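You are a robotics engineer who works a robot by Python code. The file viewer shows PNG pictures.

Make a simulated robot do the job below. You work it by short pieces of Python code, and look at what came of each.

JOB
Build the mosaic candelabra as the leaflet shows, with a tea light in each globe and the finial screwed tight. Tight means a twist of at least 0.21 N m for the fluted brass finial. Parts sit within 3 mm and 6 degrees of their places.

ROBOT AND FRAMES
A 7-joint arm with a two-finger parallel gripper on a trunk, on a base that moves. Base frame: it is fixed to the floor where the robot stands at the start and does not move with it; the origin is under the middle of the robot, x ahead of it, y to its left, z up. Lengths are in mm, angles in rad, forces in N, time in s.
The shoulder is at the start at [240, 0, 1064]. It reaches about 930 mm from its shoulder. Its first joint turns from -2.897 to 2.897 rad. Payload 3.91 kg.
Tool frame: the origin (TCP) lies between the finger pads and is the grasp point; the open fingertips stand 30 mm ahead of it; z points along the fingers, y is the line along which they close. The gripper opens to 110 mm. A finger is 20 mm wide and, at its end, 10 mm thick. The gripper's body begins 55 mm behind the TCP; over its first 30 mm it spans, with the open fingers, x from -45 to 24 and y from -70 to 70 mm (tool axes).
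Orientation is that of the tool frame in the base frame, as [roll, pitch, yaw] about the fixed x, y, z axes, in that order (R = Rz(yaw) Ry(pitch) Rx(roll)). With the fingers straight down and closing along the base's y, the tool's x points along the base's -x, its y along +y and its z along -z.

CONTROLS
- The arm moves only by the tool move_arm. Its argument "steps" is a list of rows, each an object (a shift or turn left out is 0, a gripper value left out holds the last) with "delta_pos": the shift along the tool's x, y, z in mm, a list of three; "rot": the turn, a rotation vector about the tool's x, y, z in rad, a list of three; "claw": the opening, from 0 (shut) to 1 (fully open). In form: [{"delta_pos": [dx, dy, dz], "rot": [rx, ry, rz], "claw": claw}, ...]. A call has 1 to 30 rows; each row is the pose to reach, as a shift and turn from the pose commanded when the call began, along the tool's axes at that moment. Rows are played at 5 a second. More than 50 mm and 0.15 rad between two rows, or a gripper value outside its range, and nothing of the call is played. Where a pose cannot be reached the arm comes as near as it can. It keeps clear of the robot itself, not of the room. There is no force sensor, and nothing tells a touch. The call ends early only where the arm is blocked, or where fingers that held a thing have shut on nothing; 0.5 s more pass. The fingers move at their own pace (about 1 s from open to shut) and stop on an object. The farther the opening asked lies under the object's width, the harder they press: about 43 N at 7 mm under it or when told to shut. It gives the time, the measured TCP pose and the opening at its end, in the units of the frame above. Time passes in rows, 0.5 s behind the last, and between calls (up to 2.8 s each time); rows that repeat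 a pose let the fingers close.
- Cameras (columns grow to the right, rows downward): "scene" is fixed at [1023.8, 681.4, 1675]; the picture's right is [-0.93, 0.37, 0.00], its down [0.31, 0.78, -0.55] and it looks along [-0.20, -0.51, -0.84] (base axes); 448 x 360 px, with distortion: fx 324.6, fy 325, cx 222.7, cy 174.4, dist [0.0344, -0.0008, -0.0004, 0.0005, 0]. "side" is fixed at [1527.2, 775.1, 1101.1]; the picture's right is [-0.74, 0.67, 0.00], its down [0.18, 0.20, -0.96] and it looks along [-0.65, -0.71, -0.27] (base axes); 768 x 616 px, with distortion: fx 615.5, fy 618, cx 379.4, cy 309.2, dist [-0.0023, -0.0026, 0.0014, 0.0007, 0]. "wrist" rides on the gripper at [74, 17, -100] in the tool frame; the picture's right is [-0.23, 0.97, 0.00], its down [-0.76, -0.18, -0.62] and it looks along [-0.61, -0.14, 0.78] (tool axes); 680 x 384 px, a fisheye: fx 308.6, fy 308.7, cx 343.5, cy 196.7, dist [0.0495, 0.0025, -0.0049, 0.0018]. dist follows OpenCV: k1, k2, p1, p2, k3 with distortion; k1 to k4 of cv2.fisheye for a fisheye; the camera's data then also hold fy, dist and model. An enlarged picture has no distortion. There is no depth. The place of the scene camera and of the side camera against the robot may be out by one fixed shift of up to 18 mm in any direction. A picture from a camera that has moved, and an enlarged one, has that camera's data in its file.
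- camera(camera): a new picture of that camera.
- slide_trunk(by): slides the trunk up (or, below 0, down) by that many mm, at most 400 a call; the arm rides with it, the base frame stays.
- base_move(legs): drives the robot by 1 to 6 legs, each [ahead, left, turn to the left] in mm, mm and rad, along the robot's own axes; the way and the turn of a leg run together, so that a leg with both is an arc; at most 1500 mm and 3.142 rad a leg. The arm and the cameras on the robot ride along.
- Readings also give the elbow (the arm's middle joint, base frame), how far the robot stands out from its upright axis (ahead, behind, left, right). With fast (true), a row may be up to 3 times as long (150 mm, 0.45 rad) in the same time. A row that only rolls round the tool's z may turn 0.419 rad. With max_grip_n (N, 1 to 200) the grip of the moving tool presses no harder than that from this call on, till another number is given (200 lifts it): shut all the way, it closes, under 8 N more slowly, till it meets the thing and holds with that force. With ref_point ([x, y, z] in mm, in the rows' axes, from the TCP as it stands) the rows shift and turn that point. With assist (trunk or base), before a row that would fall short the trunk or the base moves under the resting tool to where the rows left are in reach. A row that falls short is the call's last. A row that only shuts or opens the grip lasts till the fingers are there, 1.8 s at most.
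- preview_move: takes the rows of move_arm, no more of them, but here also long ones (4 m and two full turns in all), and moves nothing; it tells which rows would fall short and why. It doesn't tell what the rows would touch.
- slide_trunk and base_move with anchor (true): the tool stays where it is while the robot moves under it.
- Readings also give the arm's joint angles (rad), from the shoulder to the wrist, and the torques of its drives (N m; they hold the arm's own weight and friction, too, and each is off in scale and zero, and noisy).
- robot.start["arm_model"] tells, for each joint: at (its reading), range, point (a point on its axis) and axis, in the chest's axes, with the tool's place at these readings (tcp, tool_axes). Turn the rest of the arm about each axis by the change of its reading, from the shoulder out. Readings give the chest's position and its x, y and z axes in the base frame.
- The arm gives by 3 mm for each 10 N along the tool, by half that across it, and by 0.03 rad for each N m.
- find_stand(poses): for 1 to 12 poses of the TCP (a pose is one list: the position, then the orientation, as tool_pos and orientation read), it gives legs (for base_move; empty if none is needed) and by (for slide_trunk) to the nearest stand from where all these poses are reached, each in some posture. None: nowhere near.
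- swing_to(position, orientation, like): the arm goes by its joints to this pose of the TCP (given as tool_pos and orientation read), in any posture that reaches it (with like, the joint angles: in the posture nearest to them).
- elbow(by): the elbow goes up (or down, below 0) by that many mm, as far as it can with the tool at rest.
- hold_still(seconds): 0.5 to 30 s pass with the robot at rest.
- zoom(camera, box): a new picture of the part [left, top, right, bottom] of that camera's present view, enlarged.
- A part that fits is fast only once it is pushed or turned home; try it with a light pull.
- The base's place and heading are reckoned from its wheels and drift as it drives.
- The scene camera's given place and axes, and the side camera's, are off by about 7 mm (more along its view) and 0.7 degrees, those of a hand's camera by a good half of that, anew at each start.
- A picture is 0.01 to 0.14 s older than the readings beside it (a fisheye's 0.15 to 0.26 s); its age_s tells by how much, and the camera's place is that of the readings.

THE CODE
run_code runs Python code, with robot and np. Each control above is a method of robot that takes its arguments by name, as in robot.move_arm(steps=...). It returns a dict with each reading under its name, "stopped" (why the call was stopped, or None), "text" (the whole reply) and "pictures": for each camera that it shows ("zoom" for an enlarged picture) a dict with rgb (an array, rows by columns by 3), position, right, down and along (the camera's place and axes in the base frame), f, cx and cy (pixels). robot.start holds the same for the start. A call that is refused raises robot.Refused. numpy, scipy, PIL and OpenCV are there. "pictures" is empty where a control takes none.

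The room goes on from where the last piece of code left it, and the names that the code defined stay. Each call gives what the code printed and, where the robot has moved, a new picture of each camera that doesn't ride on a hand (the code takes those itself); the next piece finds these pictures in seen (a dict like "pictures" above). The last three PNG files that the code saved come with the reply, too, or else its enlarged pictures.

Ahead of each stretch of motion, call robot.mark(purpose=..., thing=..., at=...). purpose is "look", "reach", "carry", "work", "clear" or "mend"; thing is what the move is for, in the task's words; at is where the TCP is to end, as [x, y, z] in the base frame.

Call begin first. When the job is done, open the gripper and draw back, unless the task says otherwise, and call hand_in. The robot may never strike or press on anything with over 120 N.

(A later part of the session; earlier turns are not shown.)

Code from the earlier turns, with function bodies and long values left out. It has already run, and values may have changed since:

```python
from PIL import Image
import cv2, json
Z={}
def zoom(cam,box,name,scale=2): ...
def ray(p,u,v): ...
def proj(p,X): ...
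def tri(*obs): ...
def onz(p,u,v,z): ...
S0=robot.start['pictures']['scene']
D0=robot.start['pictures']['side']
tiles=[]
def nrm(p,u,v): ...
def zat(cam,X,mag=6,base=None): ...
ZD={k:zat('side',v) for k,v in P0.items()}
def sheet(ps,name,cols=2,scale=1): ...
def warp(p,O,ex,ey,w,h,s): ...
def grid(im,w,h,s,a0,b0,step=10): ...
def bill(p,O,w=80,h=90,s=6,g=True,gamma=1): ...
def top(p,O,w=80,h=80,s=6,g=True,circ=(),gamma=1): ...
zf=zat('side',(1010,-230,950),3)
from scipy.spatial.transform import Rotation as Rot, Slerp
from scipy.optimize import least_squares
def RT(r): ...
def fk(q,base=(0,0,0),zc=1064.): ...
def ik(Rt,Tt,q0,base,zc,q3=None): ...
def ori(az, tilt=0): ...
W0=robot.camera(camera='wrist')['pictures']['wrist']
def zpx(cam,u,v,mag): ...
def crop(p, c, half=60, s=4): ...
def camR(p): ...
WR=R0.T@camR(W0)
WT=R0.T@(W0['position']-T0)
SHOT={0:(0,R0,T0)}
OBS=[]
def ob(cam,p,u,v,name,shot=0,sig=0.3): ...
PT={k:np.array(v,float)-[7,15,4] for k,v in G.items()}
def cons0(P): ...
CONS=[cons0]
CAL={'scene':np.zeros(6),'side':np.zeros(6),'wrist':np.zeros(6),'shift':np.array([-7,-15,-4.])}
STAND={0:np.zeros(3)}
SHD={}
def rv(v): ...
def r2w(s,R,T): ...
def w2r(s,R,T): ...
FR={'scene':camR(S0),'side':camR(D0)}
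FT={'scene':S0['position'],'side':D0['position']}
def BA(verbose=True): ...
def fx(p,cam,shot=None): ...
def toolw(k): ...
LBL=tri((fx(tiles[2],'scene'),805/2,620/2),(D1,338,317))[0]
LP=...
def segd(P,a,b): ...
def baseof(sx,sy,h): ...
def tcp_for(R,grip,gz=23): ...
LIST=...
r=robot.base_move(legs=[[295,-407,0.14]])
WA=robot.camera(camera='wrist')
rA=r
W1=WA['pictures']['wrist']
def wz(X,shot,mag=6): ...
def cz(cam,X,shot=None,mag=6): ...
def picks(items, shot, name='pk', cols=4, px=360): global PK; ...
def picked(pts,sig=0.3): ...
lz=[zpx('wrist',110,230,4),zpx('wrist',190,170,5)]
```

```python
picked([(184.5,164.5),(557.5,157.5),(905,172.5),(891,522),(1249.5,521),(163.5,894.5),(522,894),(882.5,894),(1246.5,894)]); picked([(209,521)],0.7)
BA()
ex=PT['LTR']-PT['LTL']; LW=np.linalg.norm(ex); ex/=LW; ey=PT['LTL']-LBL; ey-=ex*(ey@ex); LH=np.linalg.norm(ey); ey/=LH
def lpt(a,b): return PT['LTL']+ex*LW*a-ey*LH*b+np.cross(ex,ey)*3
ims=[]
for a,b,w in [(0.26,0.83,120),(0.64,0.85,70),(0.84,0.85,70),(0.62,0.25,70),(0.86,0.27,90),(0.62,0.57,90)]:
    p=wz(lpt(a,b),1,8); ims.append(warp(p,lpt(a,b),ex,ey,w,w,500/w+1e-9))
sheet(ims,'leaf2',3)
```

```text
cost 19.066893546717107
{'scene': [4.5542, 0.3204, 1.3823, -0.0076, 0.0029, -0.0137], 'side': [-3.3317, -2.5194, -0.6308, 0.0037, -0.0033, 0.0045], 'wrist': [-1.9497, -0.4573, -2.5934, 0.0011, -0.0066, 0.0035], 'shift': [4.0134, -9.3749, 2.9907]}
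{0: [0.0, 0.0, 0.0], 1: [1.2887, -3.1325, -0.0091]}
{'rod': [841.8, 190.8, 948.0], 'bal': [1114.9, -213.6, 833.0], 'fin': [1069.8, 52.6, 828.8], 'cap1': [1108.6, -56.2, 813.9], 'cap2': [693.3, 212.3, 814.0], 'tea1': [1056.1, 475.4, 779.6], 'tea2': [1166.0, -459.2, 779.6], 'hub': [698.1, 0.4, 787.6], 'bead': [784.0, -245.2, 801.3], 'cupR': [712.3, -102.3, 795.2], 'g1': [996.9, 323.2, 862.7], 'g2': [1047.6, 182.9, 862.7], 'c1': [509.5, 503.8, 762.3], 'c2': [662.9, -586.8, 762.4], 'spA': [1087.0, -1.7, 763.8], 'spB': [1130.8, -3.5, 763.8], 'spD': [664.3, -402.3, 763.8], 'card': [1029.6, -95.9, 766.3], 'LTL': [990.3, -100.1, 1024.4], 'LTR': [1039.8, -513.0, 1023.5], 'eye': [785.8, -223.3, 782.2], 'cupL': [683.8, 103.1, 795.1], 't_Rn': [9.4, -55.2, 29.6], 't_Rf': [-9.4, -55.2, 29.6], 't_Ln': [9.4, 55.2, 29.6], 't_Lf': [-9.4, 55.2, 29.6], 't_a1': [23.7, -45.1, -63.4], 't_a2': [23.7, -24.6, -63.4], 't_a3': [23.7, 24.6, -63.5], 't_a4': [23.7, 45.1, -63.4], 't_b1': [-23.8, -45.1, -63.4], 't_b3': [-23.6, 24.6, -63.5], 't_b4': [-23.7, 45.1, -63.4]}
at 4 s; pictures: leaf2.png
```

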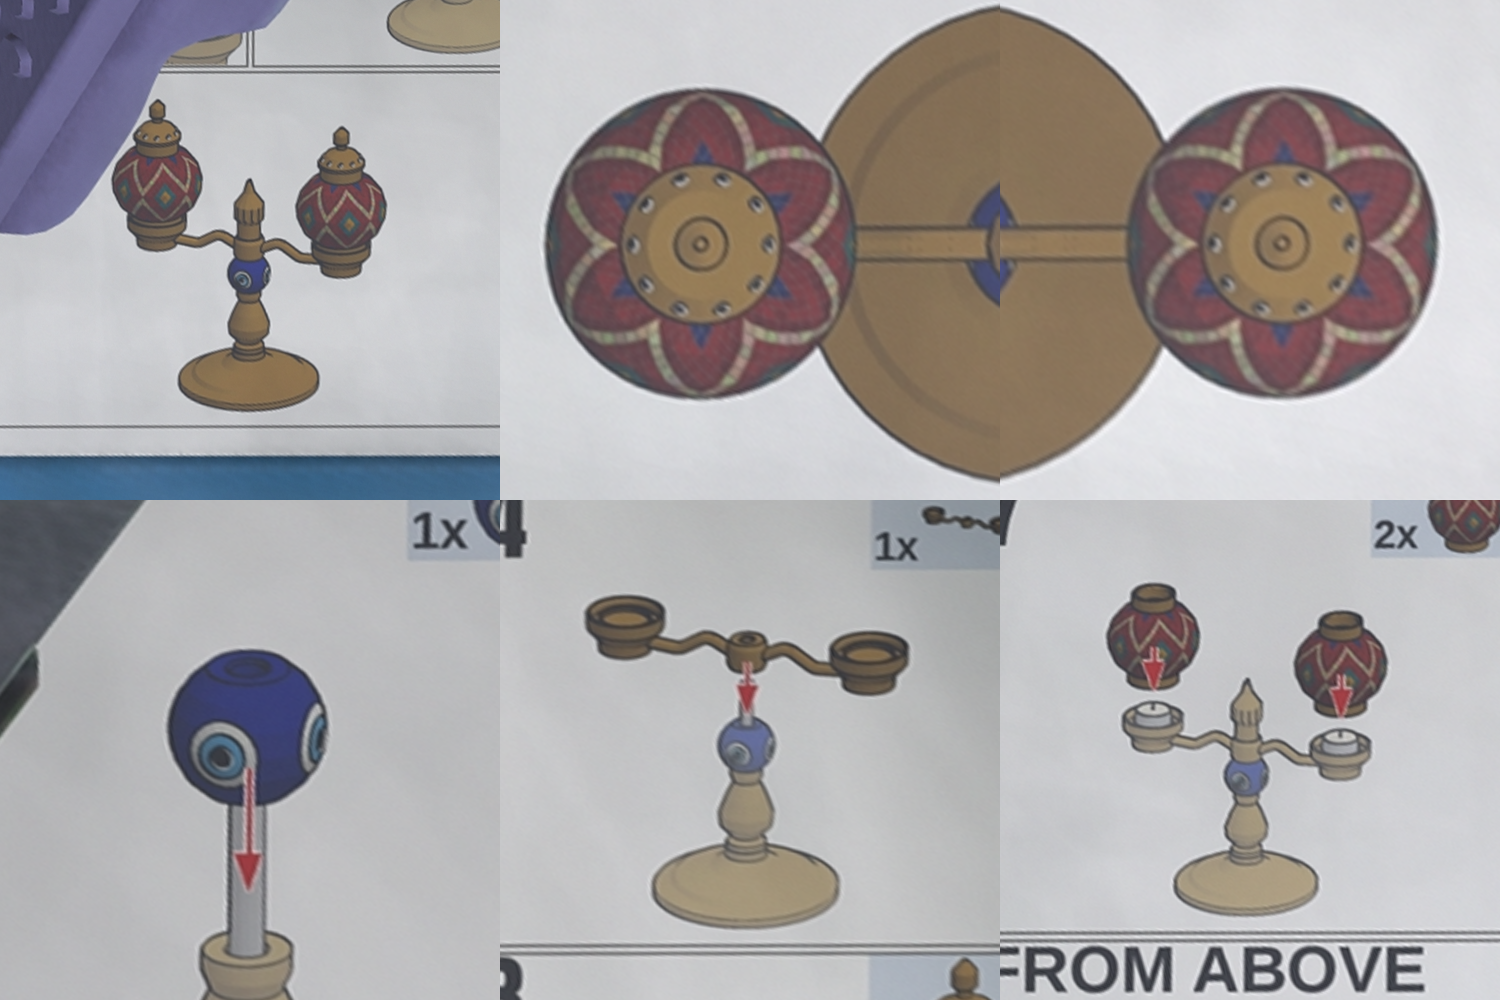

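```python
def boxpts(x,y,z,st=8):
    g=np.stack(np.meshgrid(*[np.linspace(a,b,max(2,int((b-a)/st)+1)) for a,b in (x,y,z)]),-1).reshape(-1,3)
    m=np.zeros(len(g),bool)
    for i,(a,b) in enumerate((x,y,z)): m|=(g[:,i]==a)|(g[:,i]==b)
    return g[m]
def handpts(w): return np.vstack([boxpts((-10,10),(w/2,w/2+14),(-55,30)),boxpts((-10,10),(-w/2-14,-w/2),(-55,30)),boxpts((-25,25),(-62,62),(-102,-55)),boxpts((-45,-24),(-16,16),(-92,-55)),boxpts((25,95),(-10,45),(-130,-85)),boxpts((-40,40),(-40,40),(-245,-102))])
from scipy.spatial import cKDTree
FN=tri((fx(Z['z3'],'scene'),357/2,190/2),(fx(ZD['fin'],'side'),56,166))[0]; FF=tri((fx(tiles[1],'scene'),131/2,568/2),(fx(zf,'side'),985-768,551))[0]; print(FN,FF)
fins=np.array([F+t*np.array([-58,-8,200]) for F in (FN,FF) for t in np.linspace(0,1,25)])
LEAF=np.vstack([LP,fins]); LT=cKDTree(LEAF)
CUR=1
def basew(r):
    x,y,h=r['robot x, y, heading']; R,T=r2w(STAND[CUR],rv([0,0,h]),np.array([x,y,0.])); return (T[0],T[1],h+STAND[CUR][2])
b=basew(rA); zc=1158
Rb=ori(95,28); Xp=np.array([1105,-100,1060.])
qp,e=ik(Rb,Xp,np.array([-0.8,2.0,2.2,1.3,-2.7,-1.2,1.8]),b,zc,2.1); print(qp.round(2),e)
qs=np.array(rA['joint angles'])
for t in np.linspace(0,1,11):
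    R,T,p=fk(qs+(qp-qs)*t,b,zc); print(T.round(),p[3].round(),round(LT.query(handpts(110)@R.T+T)[0].min()),round(segd(LEAF,p[3],p[5])))
Xg=tcp_for(Rb,PT['bal']-[0,0,3])
for q3 in [2.0,2.2,2.4]:
    q,e=ik(Rb,Xg,qp,b,zc,q3); R,T,p=fk(q,b,zc); print(q.round(2),p[3].round(),round(LT.query(handpts(50)@R.T+T)[0].min()),round(segd(LEAF,p[3],p[5])))
_,_,p=fk(qs,b,1062.6); mid=(p[4]+p[5])/2
sheet([bill(cz('side',mid-[0,0,40],mag=3),mid-[0,0,40],320,260,3)],'a',1)
```

```text
[1030.1 -178.2  766.7] [1059.8 -422.8  768.4]
[-0.94  2.04  2.1   1.15 -2.72 -1.38  1.71] 4.791540202585597e-13
[ 744.   26. 1185.] [ 406.  -47. 1282.] 268 458
[ 785.   19. 1167.] [ 441.  -32. 1285.] 238 426
[ 824.    9. 1150.] [ 477.  -21. 1287.] 208 395
[ 862.   -2. 1134.] [ 513.  -15. 1289.] 176 365
[ 899.  -15. 1118.] [ 550.  -12. 1291.] 135 337
[ 934.  -28. 1104.] [ 586.  -14. 1293.] 99 312
[ 969.  -42. 1091.] [ 621.  -19. 1295.] 78 291
[1004.  -56. 1079.] [ 655.  -28. 1297.] 55 274
[1037.  -70. 1070.] [ 688.  -40. 1299.] 27 260
[1071.  -85. 1063.] [ 719.  -56. 1301.] 18 251
[1105. -100. 1060.] [ 747.  -75. 1303.] 45 245
[-0.9   1.63  2.    1.34 -2.27 -1.06  1.47] [ 774.  -56. 1166.] 54 50
[-0.83  1.76  2.2   1.34 -2.53 -0.96  1.6 ] [ 791.  -73. 1206.] 54 62
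[-0.73  1.87  2.4   1.34 -2.8  -0.89  1.75] [ 809.  -97. 1238.] 54 71
at 4 s; pictures: a.png
```

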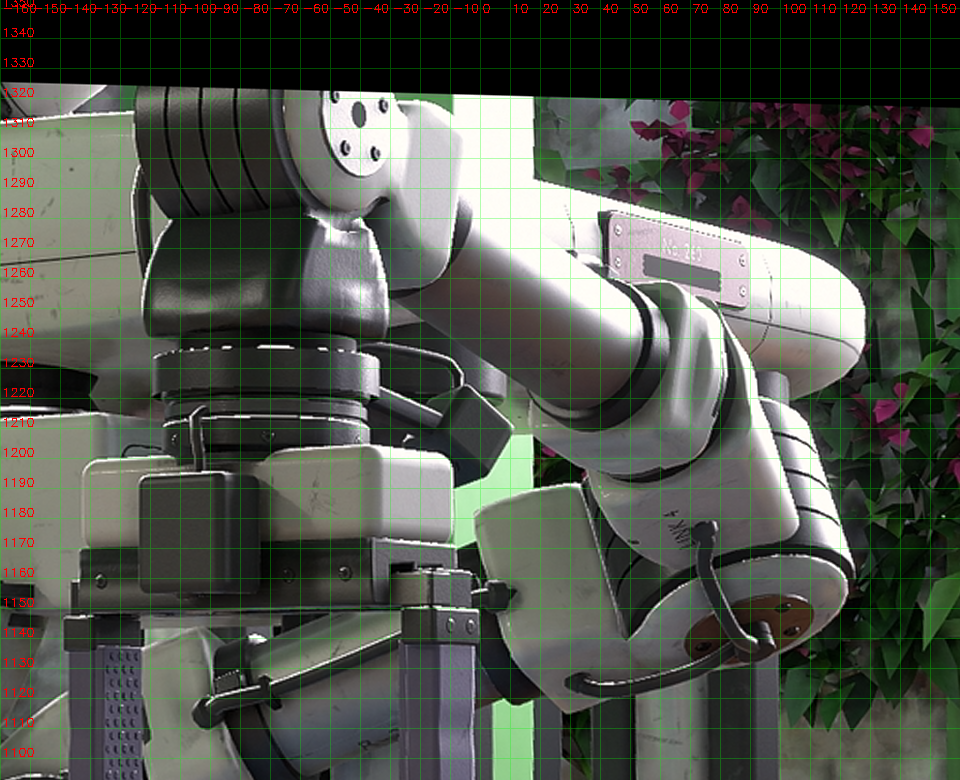

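```python
Rb=ori(130); Xp=np.array([1118,-195,1090.])
qp,e=ik(Rb,Xp,np.array([-0.8,2.0,2.2,1.3,-2.2,-1.2,0.8]),b,zc,2.0); print(qp.round(2),e)
for t in np.linspace(0,1,11):
    R,T,p=fk(qs+(qp-qs)*t,b,zc); print(T.round(),p[3].round(),round(LT.query(handpts(110)@R.T+T)[0].min()),round(segd(LEAF,p[3],p[5])))
for z in [1000,920,856]:
  for q3 in [1.6,1.8,2.0,2.2,2.4]:
    q,e=ik(Rb,np.array([1115,-213.6,z]),qp,b,zc,q3); R,T,p=fk(q,b,zc); print(z,q.round(2),p[3].round(),round(LT.query(handpts(55)@R.T+T)[0].min()),round(segd(LEAF,p[4],p[5])))
```

```text
[-0.81  2.16  1.94  1.41 -2.23 -1.36  0.59] 0.11813359487331229
[ 744.   26. 1185.] [ 406.  -47. 1282.] 268 458
[ 791.   17. 1171.] [ 446.  -32. 1289.] 228 422
[ 835.    4. 1158.] [ 486.  -23. 1296.] 189 388
[ 878.  -13. 1145.] [ 527.  -19. 1303.] 152 356
[ 918.  -33. 1132.] [ 567.  -20. 1310.] 116 329
[ 956.  -55. 1121.] [ 606.  -27. 1316.] 87 307
[ 992.  -79. 1110.] [ 644.  -37. 1323.] 65 292
[1027. -106. 1102.] [ 680.  -53. 1329.] 52 284
[1059. -134. 1095.] [ 712.  -72. 1336.] 46 281
[1089. -163. 1091.] [ 742.  -95. 1342.] 49 282
[1118. -195. 1090.] [ 768. -121. 1349.] 63 285
1000 [-0.87  1.71  1.6   1.52 -1.71 -1.55  0.36] [ 784.  -68. 1208.] 54 183
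1000 [-0.85  1.89  1.8   1.52 -1.91 -1.37  0.4 ] [ 783.  -83. 1264.] 54 201
1000 [-0.79  2.05  2.    1.52 -2.11 -1.22  0.48] [ 785. -109. 1311.] 54 209
1000 [-0.71  2.16  2.18  1.51 -2.28 -1.12  0.56] [ 789. -137. 1343.] 54 211
1000 [-0.71  2.16  2.18  1.51 -2.28 -1.12  0.56] [ 790. -137. 1343.] 54 211
920 [-0.87  1.52  1.6   1.52 -1.52 -1.54  0.35] [ 785.  -65. 1138.] 45 104
920 [-0.85  1.71  1.8   1.52 -1.72 -1.35  0.36] [ 791.  -72. 1198.] 45 126
920 [-0.79  1.87  2.    1.52 -1.92 -1.18  0.41] [ 799.  -92. 1251.] 45 139
920 [-0.7   2.01  2.2   1.52 -2.13 -1.04  0.49] [ 808. -121. 1293.] 45 145
920 [-0.59  2.12  2.4   1.52 -2.33 -0.92  0.59] [ 818. -154. 1323.] 45 147
856 [-0.87  1.37  1.6   1.49 -1.37 -1.53  0.37] [ 783.  -72. 1084.] 55 42
856 [-0.84  1.55  1.8   1.49 -1.57 -1.34  0.36] [ 793.  -71. 1143.] 55 66
856 [-0.78  1.72  2.    1.49 -1.77 -1.16  0.37] [ 806.  -85. 1198.] 55 84
856 [-0.7   1.86  2.2   1.49 -1.98 -1.    0.43] [ 820. -110. 1242.] 55 95
856 [-0.59  1.98  2.4   1.49 -2.2  -0.87  0.52] [ 833. -141. 1276.] 55 102
at 4 s; pictures: none, as the robot has not moved
```

```python
LAST=None; CMD=None
def brief(r):
    global LAST; LAST=r
    R,T=r2w(STAND[CUR],*RT(r))
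    print('t',r['t'],'stop',r['stopped'],'world',T.round(1),'az %.1f'%np.degrees(np.arctan2(R[1,0],R[0,0])),'z',R[:,2].round(4),'grip',r['grip_width'])
    print('  q',r['joint angles'],'tau',r['joint torques'],'elbow',r['elbow'],'chest',r['chest position'])
    if CMD is not None: print('  read-cmd',(RT(r)[1]-CMD[1]).round(1),Rot.from_matrix(RT(r)[0]@CMD[0].T).as_rotvec().round(4))
def mark(purpose,thing,X): robot.mark(purpose=purpose,thing=thing,at=[round(float(v),1) for v in w2r(STAND[CUR],np.eye(3),np.array(X,float))[1]])
def swing(R,X,like):
    global CMD
    Rr,Tr=w2r(STAND[CUR],R,np.array(X,float))
    r=robot.swing_to(position=Tr.tolist(),orientation=Rot.from_matrix(Rr).as_euler('xyz').tolist(),like=[float(v) for v in like]); CMD=(Rr,Tr); brief(r); return r
def newshot():
    k=max(SHOT)+1; SHOT[k]=(CUR,)+RT(LAST); return k
mark('reach','brass baluster',Xp)
r=robot.slide_trunk(by=95); brief(r)
r=swing(Rb,Xp,qp)
sh=newshot()
Image.fromarray(robot.camera(camera='wrist')['pictures']['wrist']['rgb']).save('w.png')
picks([('wrist','bal',40,1),('wrist','tea2',50,1),('wrist','cap1',40,0),('side','t_b1',40,0),('side','t_a4',40,0),('scene','t_a1',40,0),('scene','t_a3',40,0),('scene','t_a4',40,0)],sh)
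```

```text
t 5.7 stop None world [ 744.    24.6 1185.8] az -172.4 z [-1.e-04  6.e-04 -1.e+00] grip 109.9
  q [-2.009, 1.881, 1.164, 1.901, -2.009, -1.831, -0.014] tau [0.13, 14.66, -7.77, -3.08, -0.21, -0.3, -0.18] elbow [405.9, -51.3, 1282.0] chest [466.1, -363.3, 1160.6]
t 8.7 stop None world [1120.1 -195.6 1090.2] az 130.1 z [-0.003   0.0027 -1.    ] grip 109.9
  q [-0.848, 2.037, 1.773, 1.408, -2.066, -1.471, 0.518] tau [0.98, 18.32, -7.8, -4.09, -0.22, -0.23, -0.14] elbow [770.1, -95.3, 1314.6] chest [465.8, -363.3, 1160.6]
  read-cmd [ 2.1 -0.6  0.2] [0.0027 0.0031 0.0009]
at 9 s; pictures: scene, side, w.png, pk.png
```

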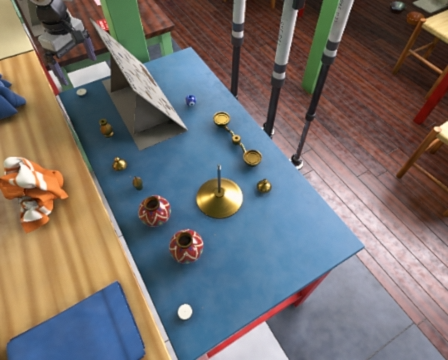

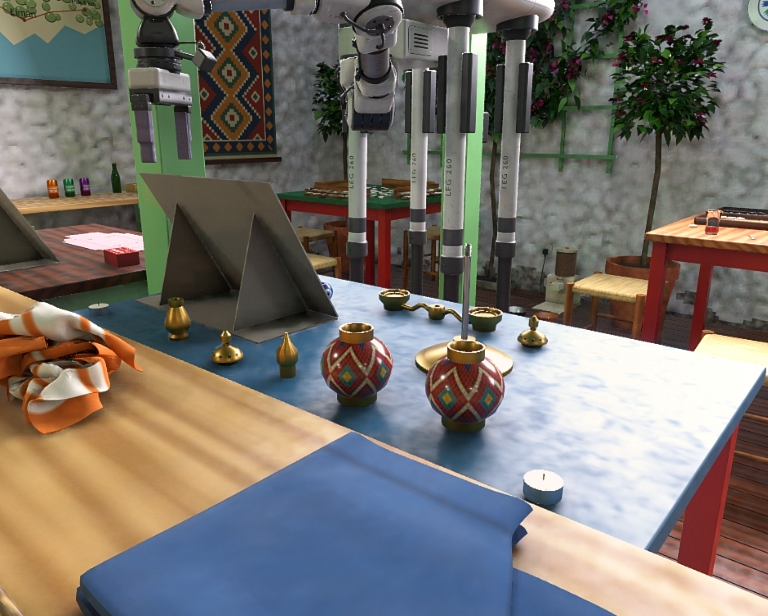

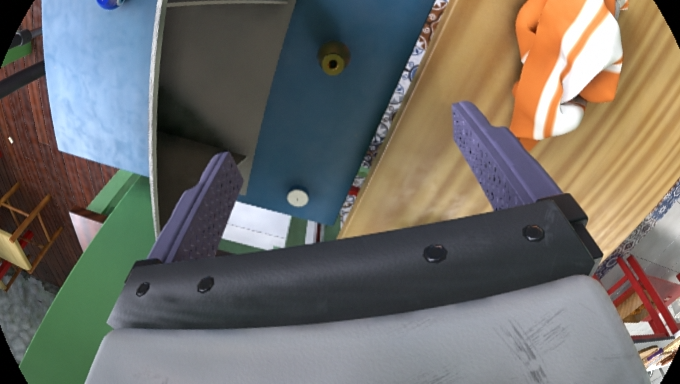

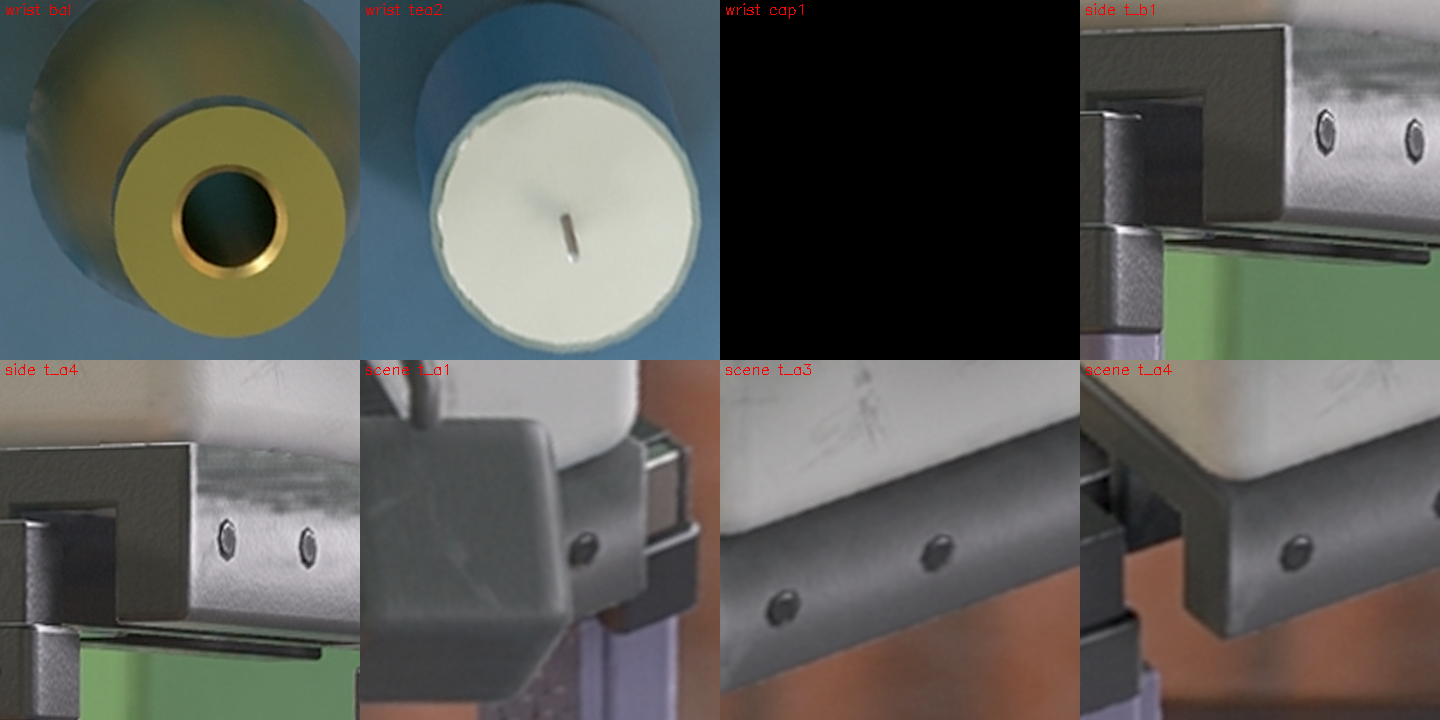

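```python
picked([(230,221.5),(565.5,217),(227,540),(583.5,549),(937,553),(1296.5,553)])
import inspect
BA(); print({k:v.round(4).tolist() for k,v in SHD.items()}); print(LAST['robot x, y, heading'],LAST['chest axes'])
```

```text
res scene 0 t_b1 0.7
cost 30.862688165013367
{'scene': [2.5751, 0.2526, 5.0553, -0.0086, 0.0036, -0.0124], 'side': [0.1595, -1.2461, -3.2982, 0.0035, -0.0033, 0.006], 'wrist': [-1.4437, -0.2386, -4.0539, 0.0016, -0.0045, 0.0027], 'shift': [12.5248, -4.0132, 5.7403]}
{0: [0.0, 0.0, 0.0], 1: [4.2748, -6.5792, -0.007]}
{'rod': [846.1, 189.2, 946.2], 'bal': [1123.1, -220.6, 829.6], 'fin': [1077.0, 49.5, 825.5], 'cap1': [1116.4, -60.7, 810.3], 'cap2': [695.5, 210.6, 810.4], 'tea1': [1062.5, 477.5, 775.5], 'tea2': [1174.9, -469.3, 775.5], 'hub': [700.6, -4.1, 783.8], 'bead': [788.0, -252.7, 797.7], 'cupR': [715.1, -108.1, 791.4], 'g1': [1002.8, 323.4, 859.8], 'g2': [1054.4, 181.4, 859.8], 'c1': [509.3, 505.5, 758.2], 'c2': [665.5, -599.6, 758.3], 'spA': [1094.4, -5.5, 759.6], 'spB': [1138.8, -7.3, 759.6], 'spD': [666.7, -412.5, 759.6], 'card': [1036.4, -101.2, 762.1], 'LTL': [996.8, -105.0, 1023.6], 'LTR': [1047.5, -523.4, 1022.8], 'eye': [789.7, -230.8, 778.2], 'cupL': [686.1, 100.0, 791.4], 't_Rn': [9.5, -55.7, 29.6], 't_Rf': [-9.4, -55.7, 29.6], 't_Ln': [9.5, 55.7, 29.6], 't_Lf': [-9.4, 55.7, 29.6], 't_a1': [23.6, -45.8, -64.3], 't_a2': [23.6, -25.0, -64.3], 't_a3': [23.6, 25.0, -64.3], 't_a4': [23.6, 45.8, -64.3], 't_b1': [-23.7, -45.8, -64.3], 't_b3': [-23.6, 25.0, -64.3], 't_b4': [-23.7, 45.8, -64.3]}
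{0: [-0.0187, 0.0089, -0.3561, 0.0003, -0.0007, 0.0007], 1: [0.2795, -0.0417, 0.2226, 0.0003, 0.0008, -0.0015], 2: [-0.2775, 0.0391, 0.1029, 0.0014, 0.0006, 0.0031]}
[327.8, -381.5, 0.139] [[0.9903, 0.139, 0.0001], [-0.139, 0.9903, -0.0001], [-0.0001, 0.0001, 1.0]]
at 9 s; pictures: none, as the robot has not moved
```

```python
CLAW=1.0
def cmdw(): return r2w(STAND[CUR],*CMD)
def plan(wps,R=None,v=200.,blend=40.,w=0.6,rs=(0,1),nmin=2,acc=500.):
    # world waypoints -> list of (R,T), rounded corners, eased speed
    Rc,Tc=cmdw(); P=[Tc]+[np.array(p,float) for p in wps]; R=Rc if R is None else R
    pts=[P[0]]
    for i in range(1,len(P)-1):
        a=P[i-1]-P[i]; c=P[i+1]-P[i]; la=np.linalg.norm(a); lc=np.linalg.norm(c); bl=blend[i-1] if np.ndim(blend) else blend
        A=P[i]+a/la*min(bl,la*(0.9 if i==1 else .5)); C=P[i]+c/lc*min(bl,lc*(0.9 if i==len(P)-2 else .5))
        pts+=[(1-t)**2*A+2*t*(1-t)*P[i]+t*t*C for t in np.linspace(0,1,20)]
    pts=np.array(pts+[P[-1]]); s=np.r_[0,np.cumsum(np.linalg.norm(np.diff(pts,axis=0),axis=1))]; L=s[-1]
    rot=Rot.from_matrix(R@Rc.T).as_rotvec(); ang=np.linalg.norm(rot)
    Tm=max(L/v,ang/w/(rs[1]-rs[0])); ta=min(max(v/acc,0.3),max(Tm,0.2)); n=max(nmin,int(np.ceil((Tm+ta)*5)))
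    tt=np.linspace(0,n/5,n*20+1); vel=np.minimum(1,np.minimum(tt,n/5-tt)/ta); u=np.r_[0,np.cumsum((vel[1:]+vel[:-1])/2)]; u=(u/u[-1])[20::20]
    return [(rv(rot*np.clip((x-rs[0])/(rs[1]-rs[0]),0,1))@Rc,np.array([np.interp(x*L,s,pts[:,k]) for k in range(3)])) for x in u]
def rows_of(path,claws=None):
    rows=[]
    for i,(R,T) in enumerate(path):
        Rr,Tr=w2r(STAND[CUR],R,T)
        d={'delta_pos':(CMD[0].T@(Tr-CMD[1])).tolist(),'rot':Rot.from_matrix(CMD[0].T@Rr).as_rotvec().tolist()}
        if claws is not None and claws[i] is not None: d['claw']=float(claws[i])
        rows.append(d)
    return rows
def play(path,claws=None,**kw):
    global CMD,CLAW
    r=robot.move_arm(steps=rows_of(path,claws),**kw)
    CMD=w2r(STAND[CUR],*path[-1]) if r['stopped'] is None else RT(r)
    if claws is not None: CLAW=[c for c in claws if c is not None][-1]
    brief(r)
    if r['stopped'] is not None or 'short' in r['text']: print(r['text'])
    return r
def go(wps,R=None,mm=None,cs=(0,0.8),kw={},**k):
    path=plan(wps,R,**k); n=len(path)
    cl=None if mm is None else [CLAW+(mm/110-CLAW)*np.clip(((i+1)/n-cs[0])/(cs[1]-cs[0]),0,1) for i in range(n)]
    return play(path,cl,**kw)
def grip(mm,n=None):
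    return play([cmdw()],[mm/110],**({} if n is None else {'max_grip_n':n}))
X=np.array([PT['bal'][0]-1.5,PT['bal'][1],900.])
mark('reach','brass baluster',X-[0,0,47])
r=go([X],mm=55,v=170)
sh=newshot()
PT['t_a0']=np.array([23.6,0,-64.]); del PT['t_a0']
picks([('wrist','bal',40,1),('side','t_a4',40,0),('side','t_a1',40,0),('scene','t_a1',40,0),('scene','t_a4',40,0),('scene','bal',40,1)],sh,cols=3)
```

```text
t 10.7 stop None world [1120.9 -221.4  899. ] az 129.9 z [-1.9e-03 -3.0e-04 -1.0e+00] grip 54.9
  q [-0.817, 1.71, 1.868, 1.503, -1.738, -1.29, 0.367] tau [0.56, 19.37, -8.18, -1.8, -0.1, -0.16, -0.1] elbow [798.0, -75.2, 1201.3] chest [465.9, -363.4, 1160.6]
  read-cmd [-0.8 -0.8 -1. ] [-0.0003  0.0019 -0.0031]
at 11 s; pictures: scene, side, pk.png
```

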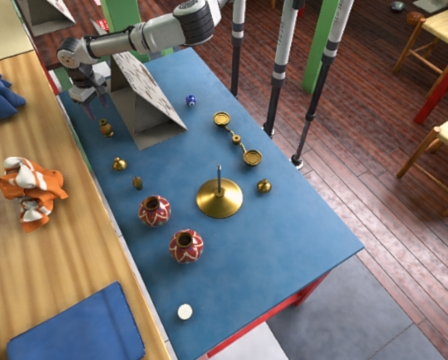

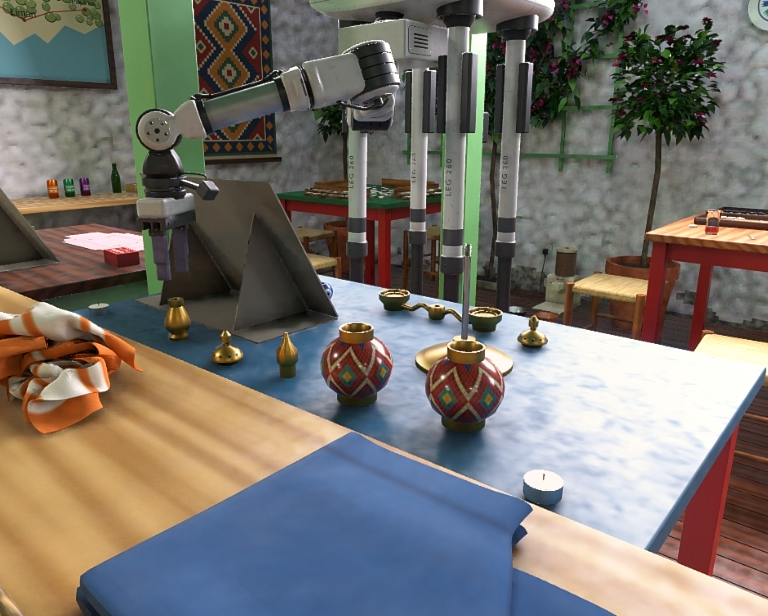

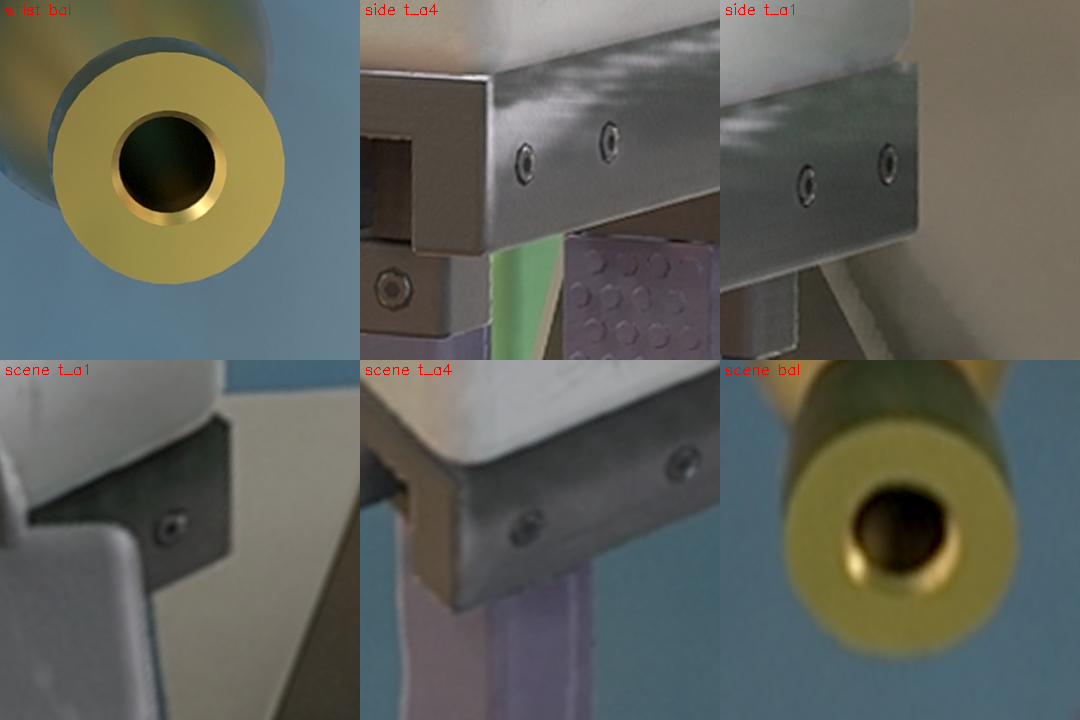

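```python
picked([(169,168),(525.5,163.5),(888,163.5),(171.5,527),(526,526.5),(901,539)])
SHSIG=np.array([1,1,1,.002,.002,.002])
from scipy.sparse import lil_matrix
def BA(verbose=True):
    keys=[('c',k) for k in CAL]+[('s',k) for k in STAND if k!=0]+[('h',k) for k in SHOT if any(o[1]==k for o in OBS)]+[('p',k) for k in PT if any(o[2]==k for o in OBS)]
    for k in SHOT: SHD.setdefault(k,np.zeros(6))
    D={'c':CAL,'s':STAND,'h':SHD,'p':PT}
    x0=np.concatenate([D[a][k] for a,k in keys]); idx=np.cumsum([0]+[len(D[a][k]) for a,k in keys])
    dd=np.array([o[3] for o in OBS]); sg=np.array([o[4] for o in OBS])[:,None]; ist=np.array([o[2].startswith('t_') for o in OBS])[:,None]
    shs=list(SHOT); si=np.array([shs.index(o[1]) for o in OBS]); ci=np.array([{'scene':0,'side':1}.get(o[0],2+shs.index(o[1])) for o in OBS])
    def f(x,show=False):
        for i,(a,k) in enumerate(keys): D[a][k]=x[idx[i]:idx[i+1]].copy()
        TL=[toolw(k) for k in shs]; TR_=np.array([t[0] for t in TL]); TT=np.array([t[1] for t in TL])
        CR=np.concatenate([[rv(CAL[c][3:])@FR[c] for c in ('scene','side')],TR_@(rv(CAL['wrist'][3:])@WR)])
        CT=np.concatenate([[FT[c]+CAL[c][:3]+CAL['shift'] for c in ('scene','side')],TR_@(WT+CAL['wrist'][:3])+TT])
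        X=np.array([PT[o[2]] for o in OBS]); X=np.where(ist,np.einsum('nij,nj->ni',TR_[si],X)+TT[si],X)
        v=np.einsum('nji,nj->ni',CR[ci],X-CT[ci]); e=v-dd*(v*dd).sum(1,keepdims=True); r=[(e/sg).ravel()]
        if show:
            for o,ee in zip(OBS,np.linalg.norm(e,axis=1)):
                if ee>2.2*o[4]: print('  res',o[:3],ee.round(2))
        for c in FR: r.append(CAL[c]/[6,6,6,.008,.008,.008])
        r.append(CAL['wrist']/[2.5,2.5,2.5,.005,.005,.005]); r.append(CAL['shift']/10)
        for k in STAND:
            if k: r.append(STAND[k]/[20,20,.03])
        for k in SHOT: r.append(SHD[k]/SHSIG)
        for c in CONS: r.append(np.array(c(PT)))
        r.append((x-x0)*1e-3)
        return np.concatenate(r)
    s=least_squares(f,x0,x_scale='jac',loss='soft_l1',f_scale=2,max_nfev=15); f(s.x,True)
    print('cost %.1f'%s.cost,'wrist',CAL['wrist'].round(4),'stand',STAND[CUR].round(4),'shot',SHD[max(SHOT)].round(4))
    if verbose: print({k:v.round(1).tolist() for k,v in PT.items()})
def intool(n,sh=None):
    R,T=toolw(max(SHOT) if sh is None else sh); return R.T@((PT[n] if isinstance(n,str) else n)-T)
BA(); print({k:v.round(4).tolist() for k,v in SHD.items()}); print(intool('bal'))
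O=PT['bal']-[0,0,-10]
sheet([bill(cz('side',O),O,90,110,7)],'a',1)
```

```text
res ('scene', 0, 't_b1') 0.73
cost 32.2 wrist [-1.6320e+00 -2.4410e-01 -3.7789e+00  1.8000e-03 -4.3000e-03  2.9000e-03] stand [ 3.1805 -5.4332 -0.007 ] shot [ 3.9870e-01 -1.1670e-01  1.7053e+00 -3.0000e-04  6.0000e-04 -9.0000e-04]
{'rod': [845.0, 189.7, 946.0], 'bal': [1121.4, -218.9, 829.8], 'fin': [1075.3, 50.2, 825.6], 'cap1': [1114.6, -59.7, 810.5], 'cap2': [694.8, 211.0, 810.6], 'tea1': [1060.9, 477.2, 775.7], 'tea2': [1173.0, -467.2, 775.8], 'hub': [699.9, -3.1, 784.0], 'bead': [787.0, -251.2, 797.8], 'cupR': [714.4, -106.9, 791.6], 'g1': [1001.3, 323.5, 859.7], 'g2': [1052.8, 181.8, 859.8], 'c1': [509.1, 505.2, 758.4], 'c2': [664.8, -597.2, 758.6], 'spA': [1092.7, -4.7, 759.9], 'spB': [1136.9, -6.4, 759.9], 'spD': [666.0, -410.6, 759.9], 'card': [1034.8, -100.0, 762.4], 'LTL': [995.3, -103.9, 1023.2], 'LTR': [1045.8, -521.3, 1022.4], 'eye': [788.7, -229.3, 778.4], 'cupL': [685.4, 100.7, 791.6], 't_Rn': [9.4, -55.6, 29.6], 't_Rf': [-9.4, -55.6, 29.6], 't_Ln': [9.5, 55.6, 29.6], 't_Lf': [-9.4, 55.6, 29.6], 't_a1': [23.5, -45.8, -64.0], 't_a2': [23.4, -25.0, -64.0], 't_a3': [23.4, 25.0, -64.0], 't_a4': [23.4, 45.8, -64.0], 't_b1': [-23.5, -45.7, -64.0], 't_b3': [-23.4, 24.9, -64.0], 't_b4': [-23.5, 45.7, -64.0]}
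{0: [-0.0974, 0.0587, -0.9322, 0.0004, -0.0009, 0.0006], 1: [0.634, -0.2855, -0.2363, 0.0004, 0.0009, -0.0016], 2: [-1.1354, 0.3931, -0.2631, 0.0014, 0.0001, 0.003], 3: [0.3987, -0.1167, 1.7053, -0.0003, 0.0006, -0.0009]}
[ 0.25333361  2.02010631 70.90422339]
at 11 s; pictures: a.png
```

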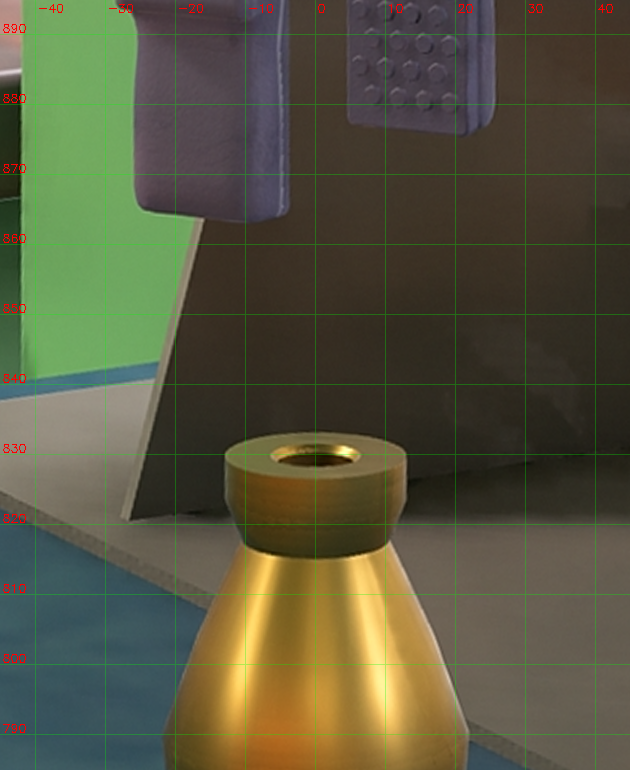

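```python
def rel(d,sh=None):
    R,T=toolw(max(SHOT) if sh is None else sh); return cmdw()[1]+R@np.array(d,float)
X=rel(intool('bal')-[0,0,22])
mark('reach','brass baluster',X)
r=go([X],mm=38,v=80)
r=grip(0,25)
sh=newshot()
O=PT['bal']-[0,0,20]
sheet([bill(cz('side',O),O,90,120,6),top(wz(PT['bal'],sh,3),PT['bal'],60,60,10)],'a',2); print(intool('bal'))
```

```text
t 12.0 stop None world [1121.5 -218.6  851. ] az 129.9 z [-0.0034 -0.0015 -1.    ] grip 38.0
  q [-0.792, 1.653, 1.932, 1.468, -1.698, -1.225, 0.37] tau [0.21, 19.83, -8.15, -1.11, -0.02, -0.12, -0.2] elbow [803.8, -83.4, 1174.9] chest [465.2, -363.2, 1158.6]
  read-cmd [-0.3 -0.6 -0.1] [-0.0016  0.0034 -0.0031]
t 13.8 stop None world [1122.  -218.1  851.1] az 130.0 z [-0.0048 -0.0014 -1.    ] grip 0.2
  q [-0.794, 1.649, 1.929, 1.464, -1.696, -1.229, 0.372] tau [0.9, 19.65, -8.07, -1.45, -0.11, -0.22, -0.17] elbow [805.9, -78.1, 1175.4] chest [465.1, -363.2, 1158.6]
  read-cmd [ 0.2 -0.1  0. ] [-0.0015  0.0048 -0.0021]
[-0.30988108 -0.91316299 21.30680756]
at 14 s; pictures: scene, side, a.png
```

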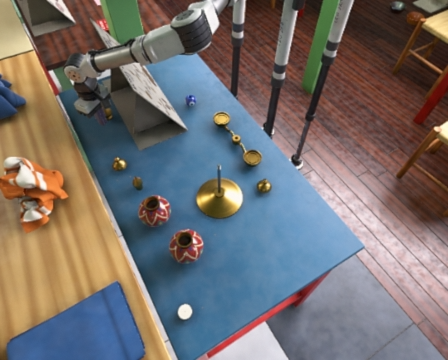

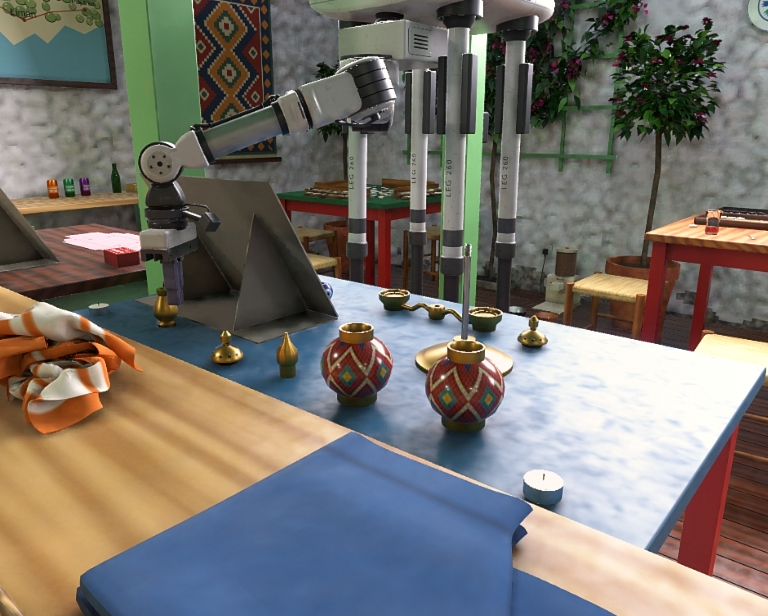

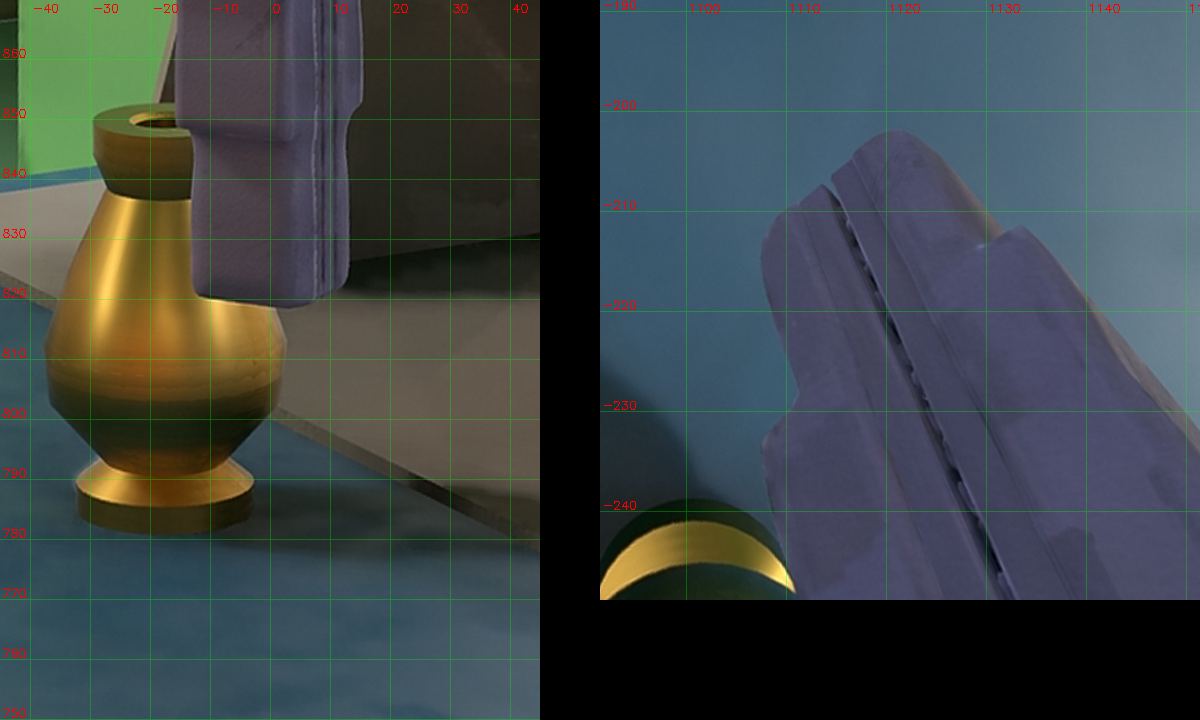

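```python
S1=fx(S0,'scene'); D1=fx(D0,'side')
PT['bal2']=onz(D1,163,289.5,PT['bal'][2]); print(PT['bal2'])
picks([('scene','bal2',120,1),('side','bal2',40,0),('wrist','bal2',120,1)],sh,cols=3)
O=PT['bal2']-[0,0,35]
sheet([bill(cz('side',O),O,90,100,6),robot.camera(camera='wrist')['pictures']['wrist']],'a',2)
b=basew(LAST)
for az in [100,115,130]:
 for q3 in [1.93,2.2,2.4]:
    q,e=ik(ori(az),PT['bal2']+[0,0,20],np.array(LAST['joint angles']),b,zc,q3); R,T,p=fk(q,b,zc); print(az,q.round(2),p[3].round(),round(LT.query(handpts(55)@R.T+T-[5,-5,0])[0].min()),round(segd(LEAF+[5,-5,0],p[4],p[5])))
```

```text
[1109.645675   -297.31576908  829.79703382]
100 [-0.71  1.66  1.93  1.58 -1.66 -1.21  0.69] [ 829. -105. 1178.] 48 70
100 [-0.59  1.88  2.2   1.58 -1.94 -0.97  0.76] [ 846. -142. 1247.] 48 84
100 [-0.48  2.    2.4   1.58 -2.16 -0.83  0.85] [ 856. -178. 1283.] 48 88
115 [-0.71  1.66  1.93  1.58 -1.66 -1.21  0.43] [ 829. -105. 1178.] 40 70
115 [-0.59  1.88  2.2   1.58 -1.94 -0.97  0.49] [ 846. -142. 1247.] 40 84
115 [-0.48  2.    2.4   1.58 -2.16 -0.83  0.59] [ 856. -178. 1283.] 40 88
130 [-0.71  1.66  1.93  1.58 -1.66 -1.21  0.17] [ 829. -105. 1178.] 35 70
130 [-0.59  1.88  2.2   1.58 -1.94 -0.97  0.23] [ 846. -142. 1247.] 35 84
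130 [-0.48  2.    2.4   1.58 -2.16 -0.83  0.33] [ 856. -178. 1283.] 35 88
at 14 s; pictures: pk.png, a.png
```

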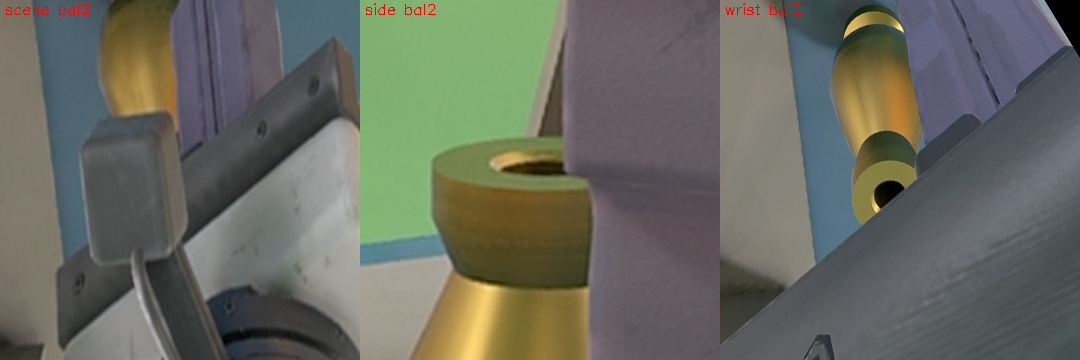

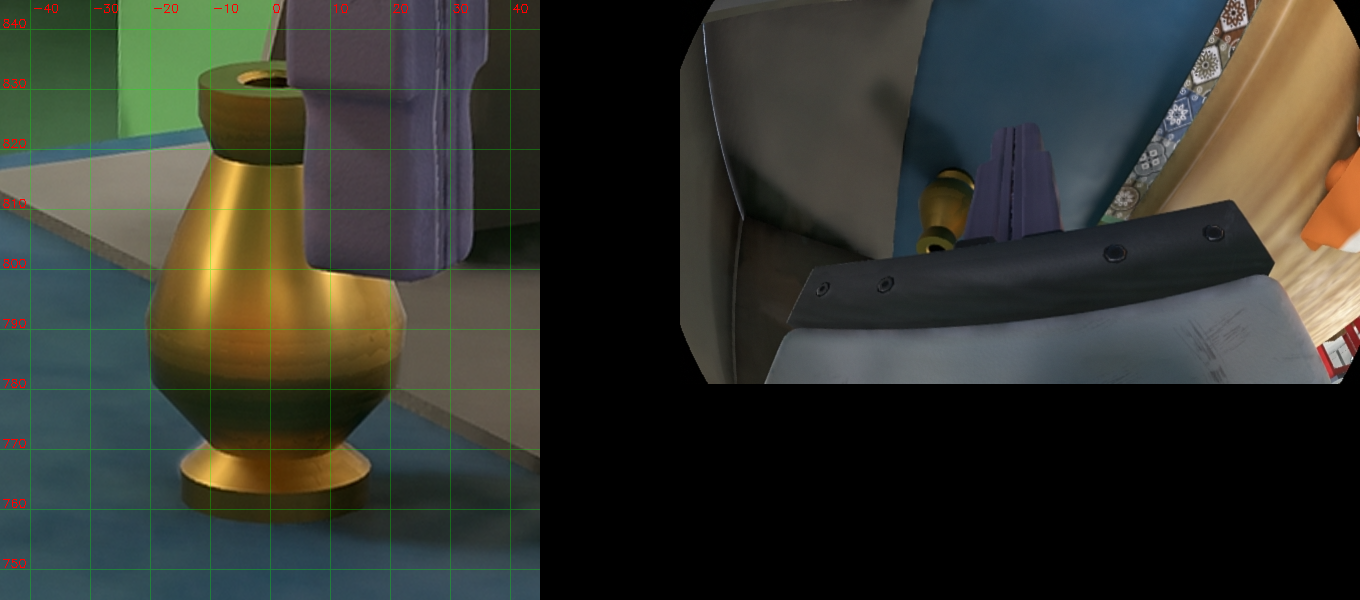

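```python
picked([(548,163),(888,196)],0.6)
PT['bal2']=np.array([1105.5,-302.5,829.8])
X=np.array([1106,-302.5,878.])
mark('mend','brass baluster',X-[0,0,28])
r=go([[1120,-225,890],[1107,-298,892],X],R=ori(120),mm=66,v=120,blend=25)
sh=newshot()
picks([('wrist','bal2',40,1),('side','bal2',40,0),('scene','bal2',40,1),('side','t_a4',40,0),('side','t_a1',40,0),('scene','t_a4',40,0)],sh,cols=3)
```

```text
t 15.7 stop None world [1106.4 -303.5  876.7] az 120.0 z [-1.4e-03 -8.0e-04 -1.0e+00] grip 65.7
  q [-0.721, 1.7, 1.897, 1.611, -1.696, -1.243, 0.33] tau [1.13, 18.76, -8.02, -1.28, -0.1, -0.12, -0.13] elbow [824.5, -100.3, 1194.6] chest [465.2, -363.2, 1159.1]
  read-cmd [ 0.4 -0.9 -1.3] [-0.0008  0.0014  0.0006]
at 16 s; pictures: scene, side, pk.png
```

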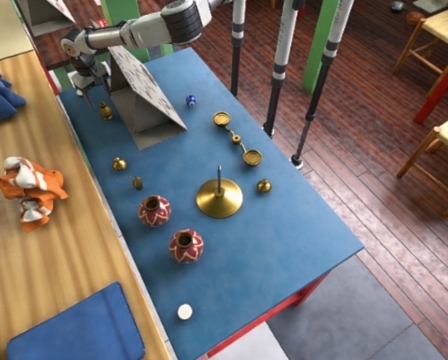

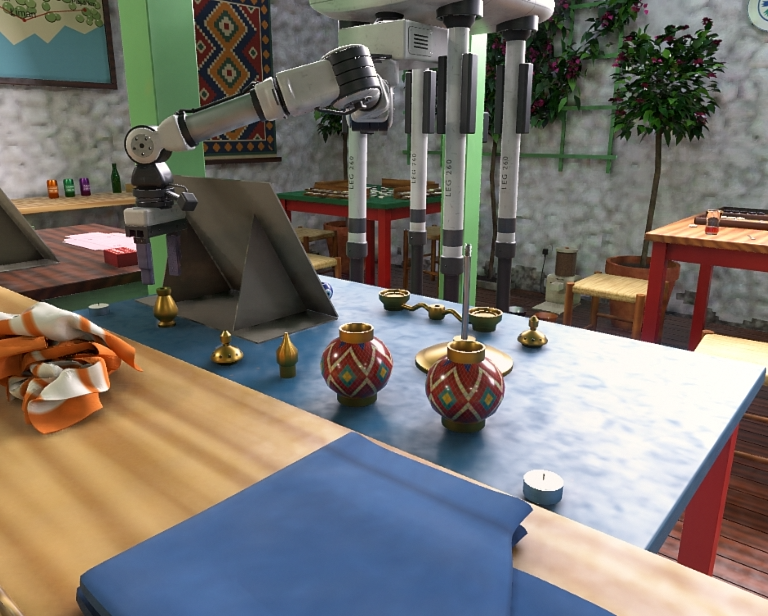

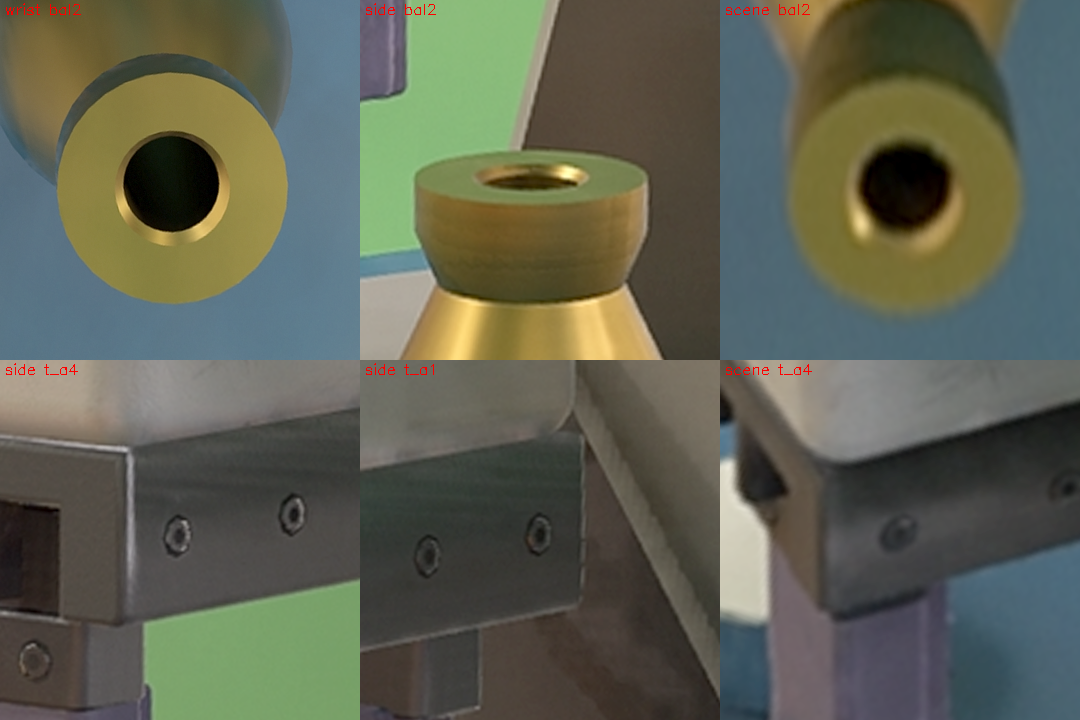

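```python
OBS[:]=[o for o in OBS if o[2]!='bal2']
picked([(172.5,188),(531.5,177),(905,196),(177,536),(539,534.5),(898,533)])
BA(False); print(PT['bal2'],intool('bal2'))
X=rel(intool('bal2')-[0,0,20])
mark('mend','brass baluster',X)
r=go([X],v=70)
O=PT['bal2']-[0,0,20]
i1=bill(cz('side',O),O,90,120,5)
r=grip(23,7)
sh=newshot()
sheet([i1,bill(cz('side',O),O,90,120,5),top(wz(PT['bal2'],sh,3),PT['bal2'],60,60,8)],'a',3); print(intool('bal2'))
```

```text
res ('scene', 0, 't_b1') 0.73
cost 35.2 wrist [-1.5712e+00 -2.5360e-01 -3.7690e+00  1.6000e-03 -4.7000e-03  2.9000e-03] stand [ 3.3045 -5.3981 -0.007 ] shot [ 0.3143 -0.1968  0.4706 -0.0006 -0.0015 -0.    ]
[1105.68726326 -303.96778615  829.68597031] [ 0.33145473 -1.1534902  47.48493844]
t 16.8 stop None world [1105.7 -302.4  850.6] az 120.0 z [ 1.4e-03  8.0e-04 -1.0e+00] grip 65.7
  q [-0.71, 1.656, 1.923, 1.595, -1.653, -1.218, 0.323] tau [0.76, 18.7, -8.24, -1.28, -0.07, -0.13, -0.18] elbow [828.8, -99.7, 1176.3] chest [465.3, -362.7, 1158.0]
  read-cmd [0.8 0.4 0.1] [ 0.0008 -0.0014  0.0006]
t 20.0 stop None world [1105.5 -302.6  850.7] az 120.0 z [ 1.4e-03  8.0e-04 -1.0e+00] grip 24.9
  q [-0.71, 1.656, 1.923, 1.595, -1.653, -1.216, 0.323] tau [0.42, 19.23, -8.18, -1.1, 0.03, -0.09, -0.18] elbow [825.8, -99.7, 1177.3] chest [465.2, -362.7, 1158.0]
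  read-cmd [0.6 0.2 0.2] [ 0.0008 -0.0014  0.0006]
[-1.25275907 -0.58761326 21.01312048]
at 20 s; pictures: scene, side, a.png
```

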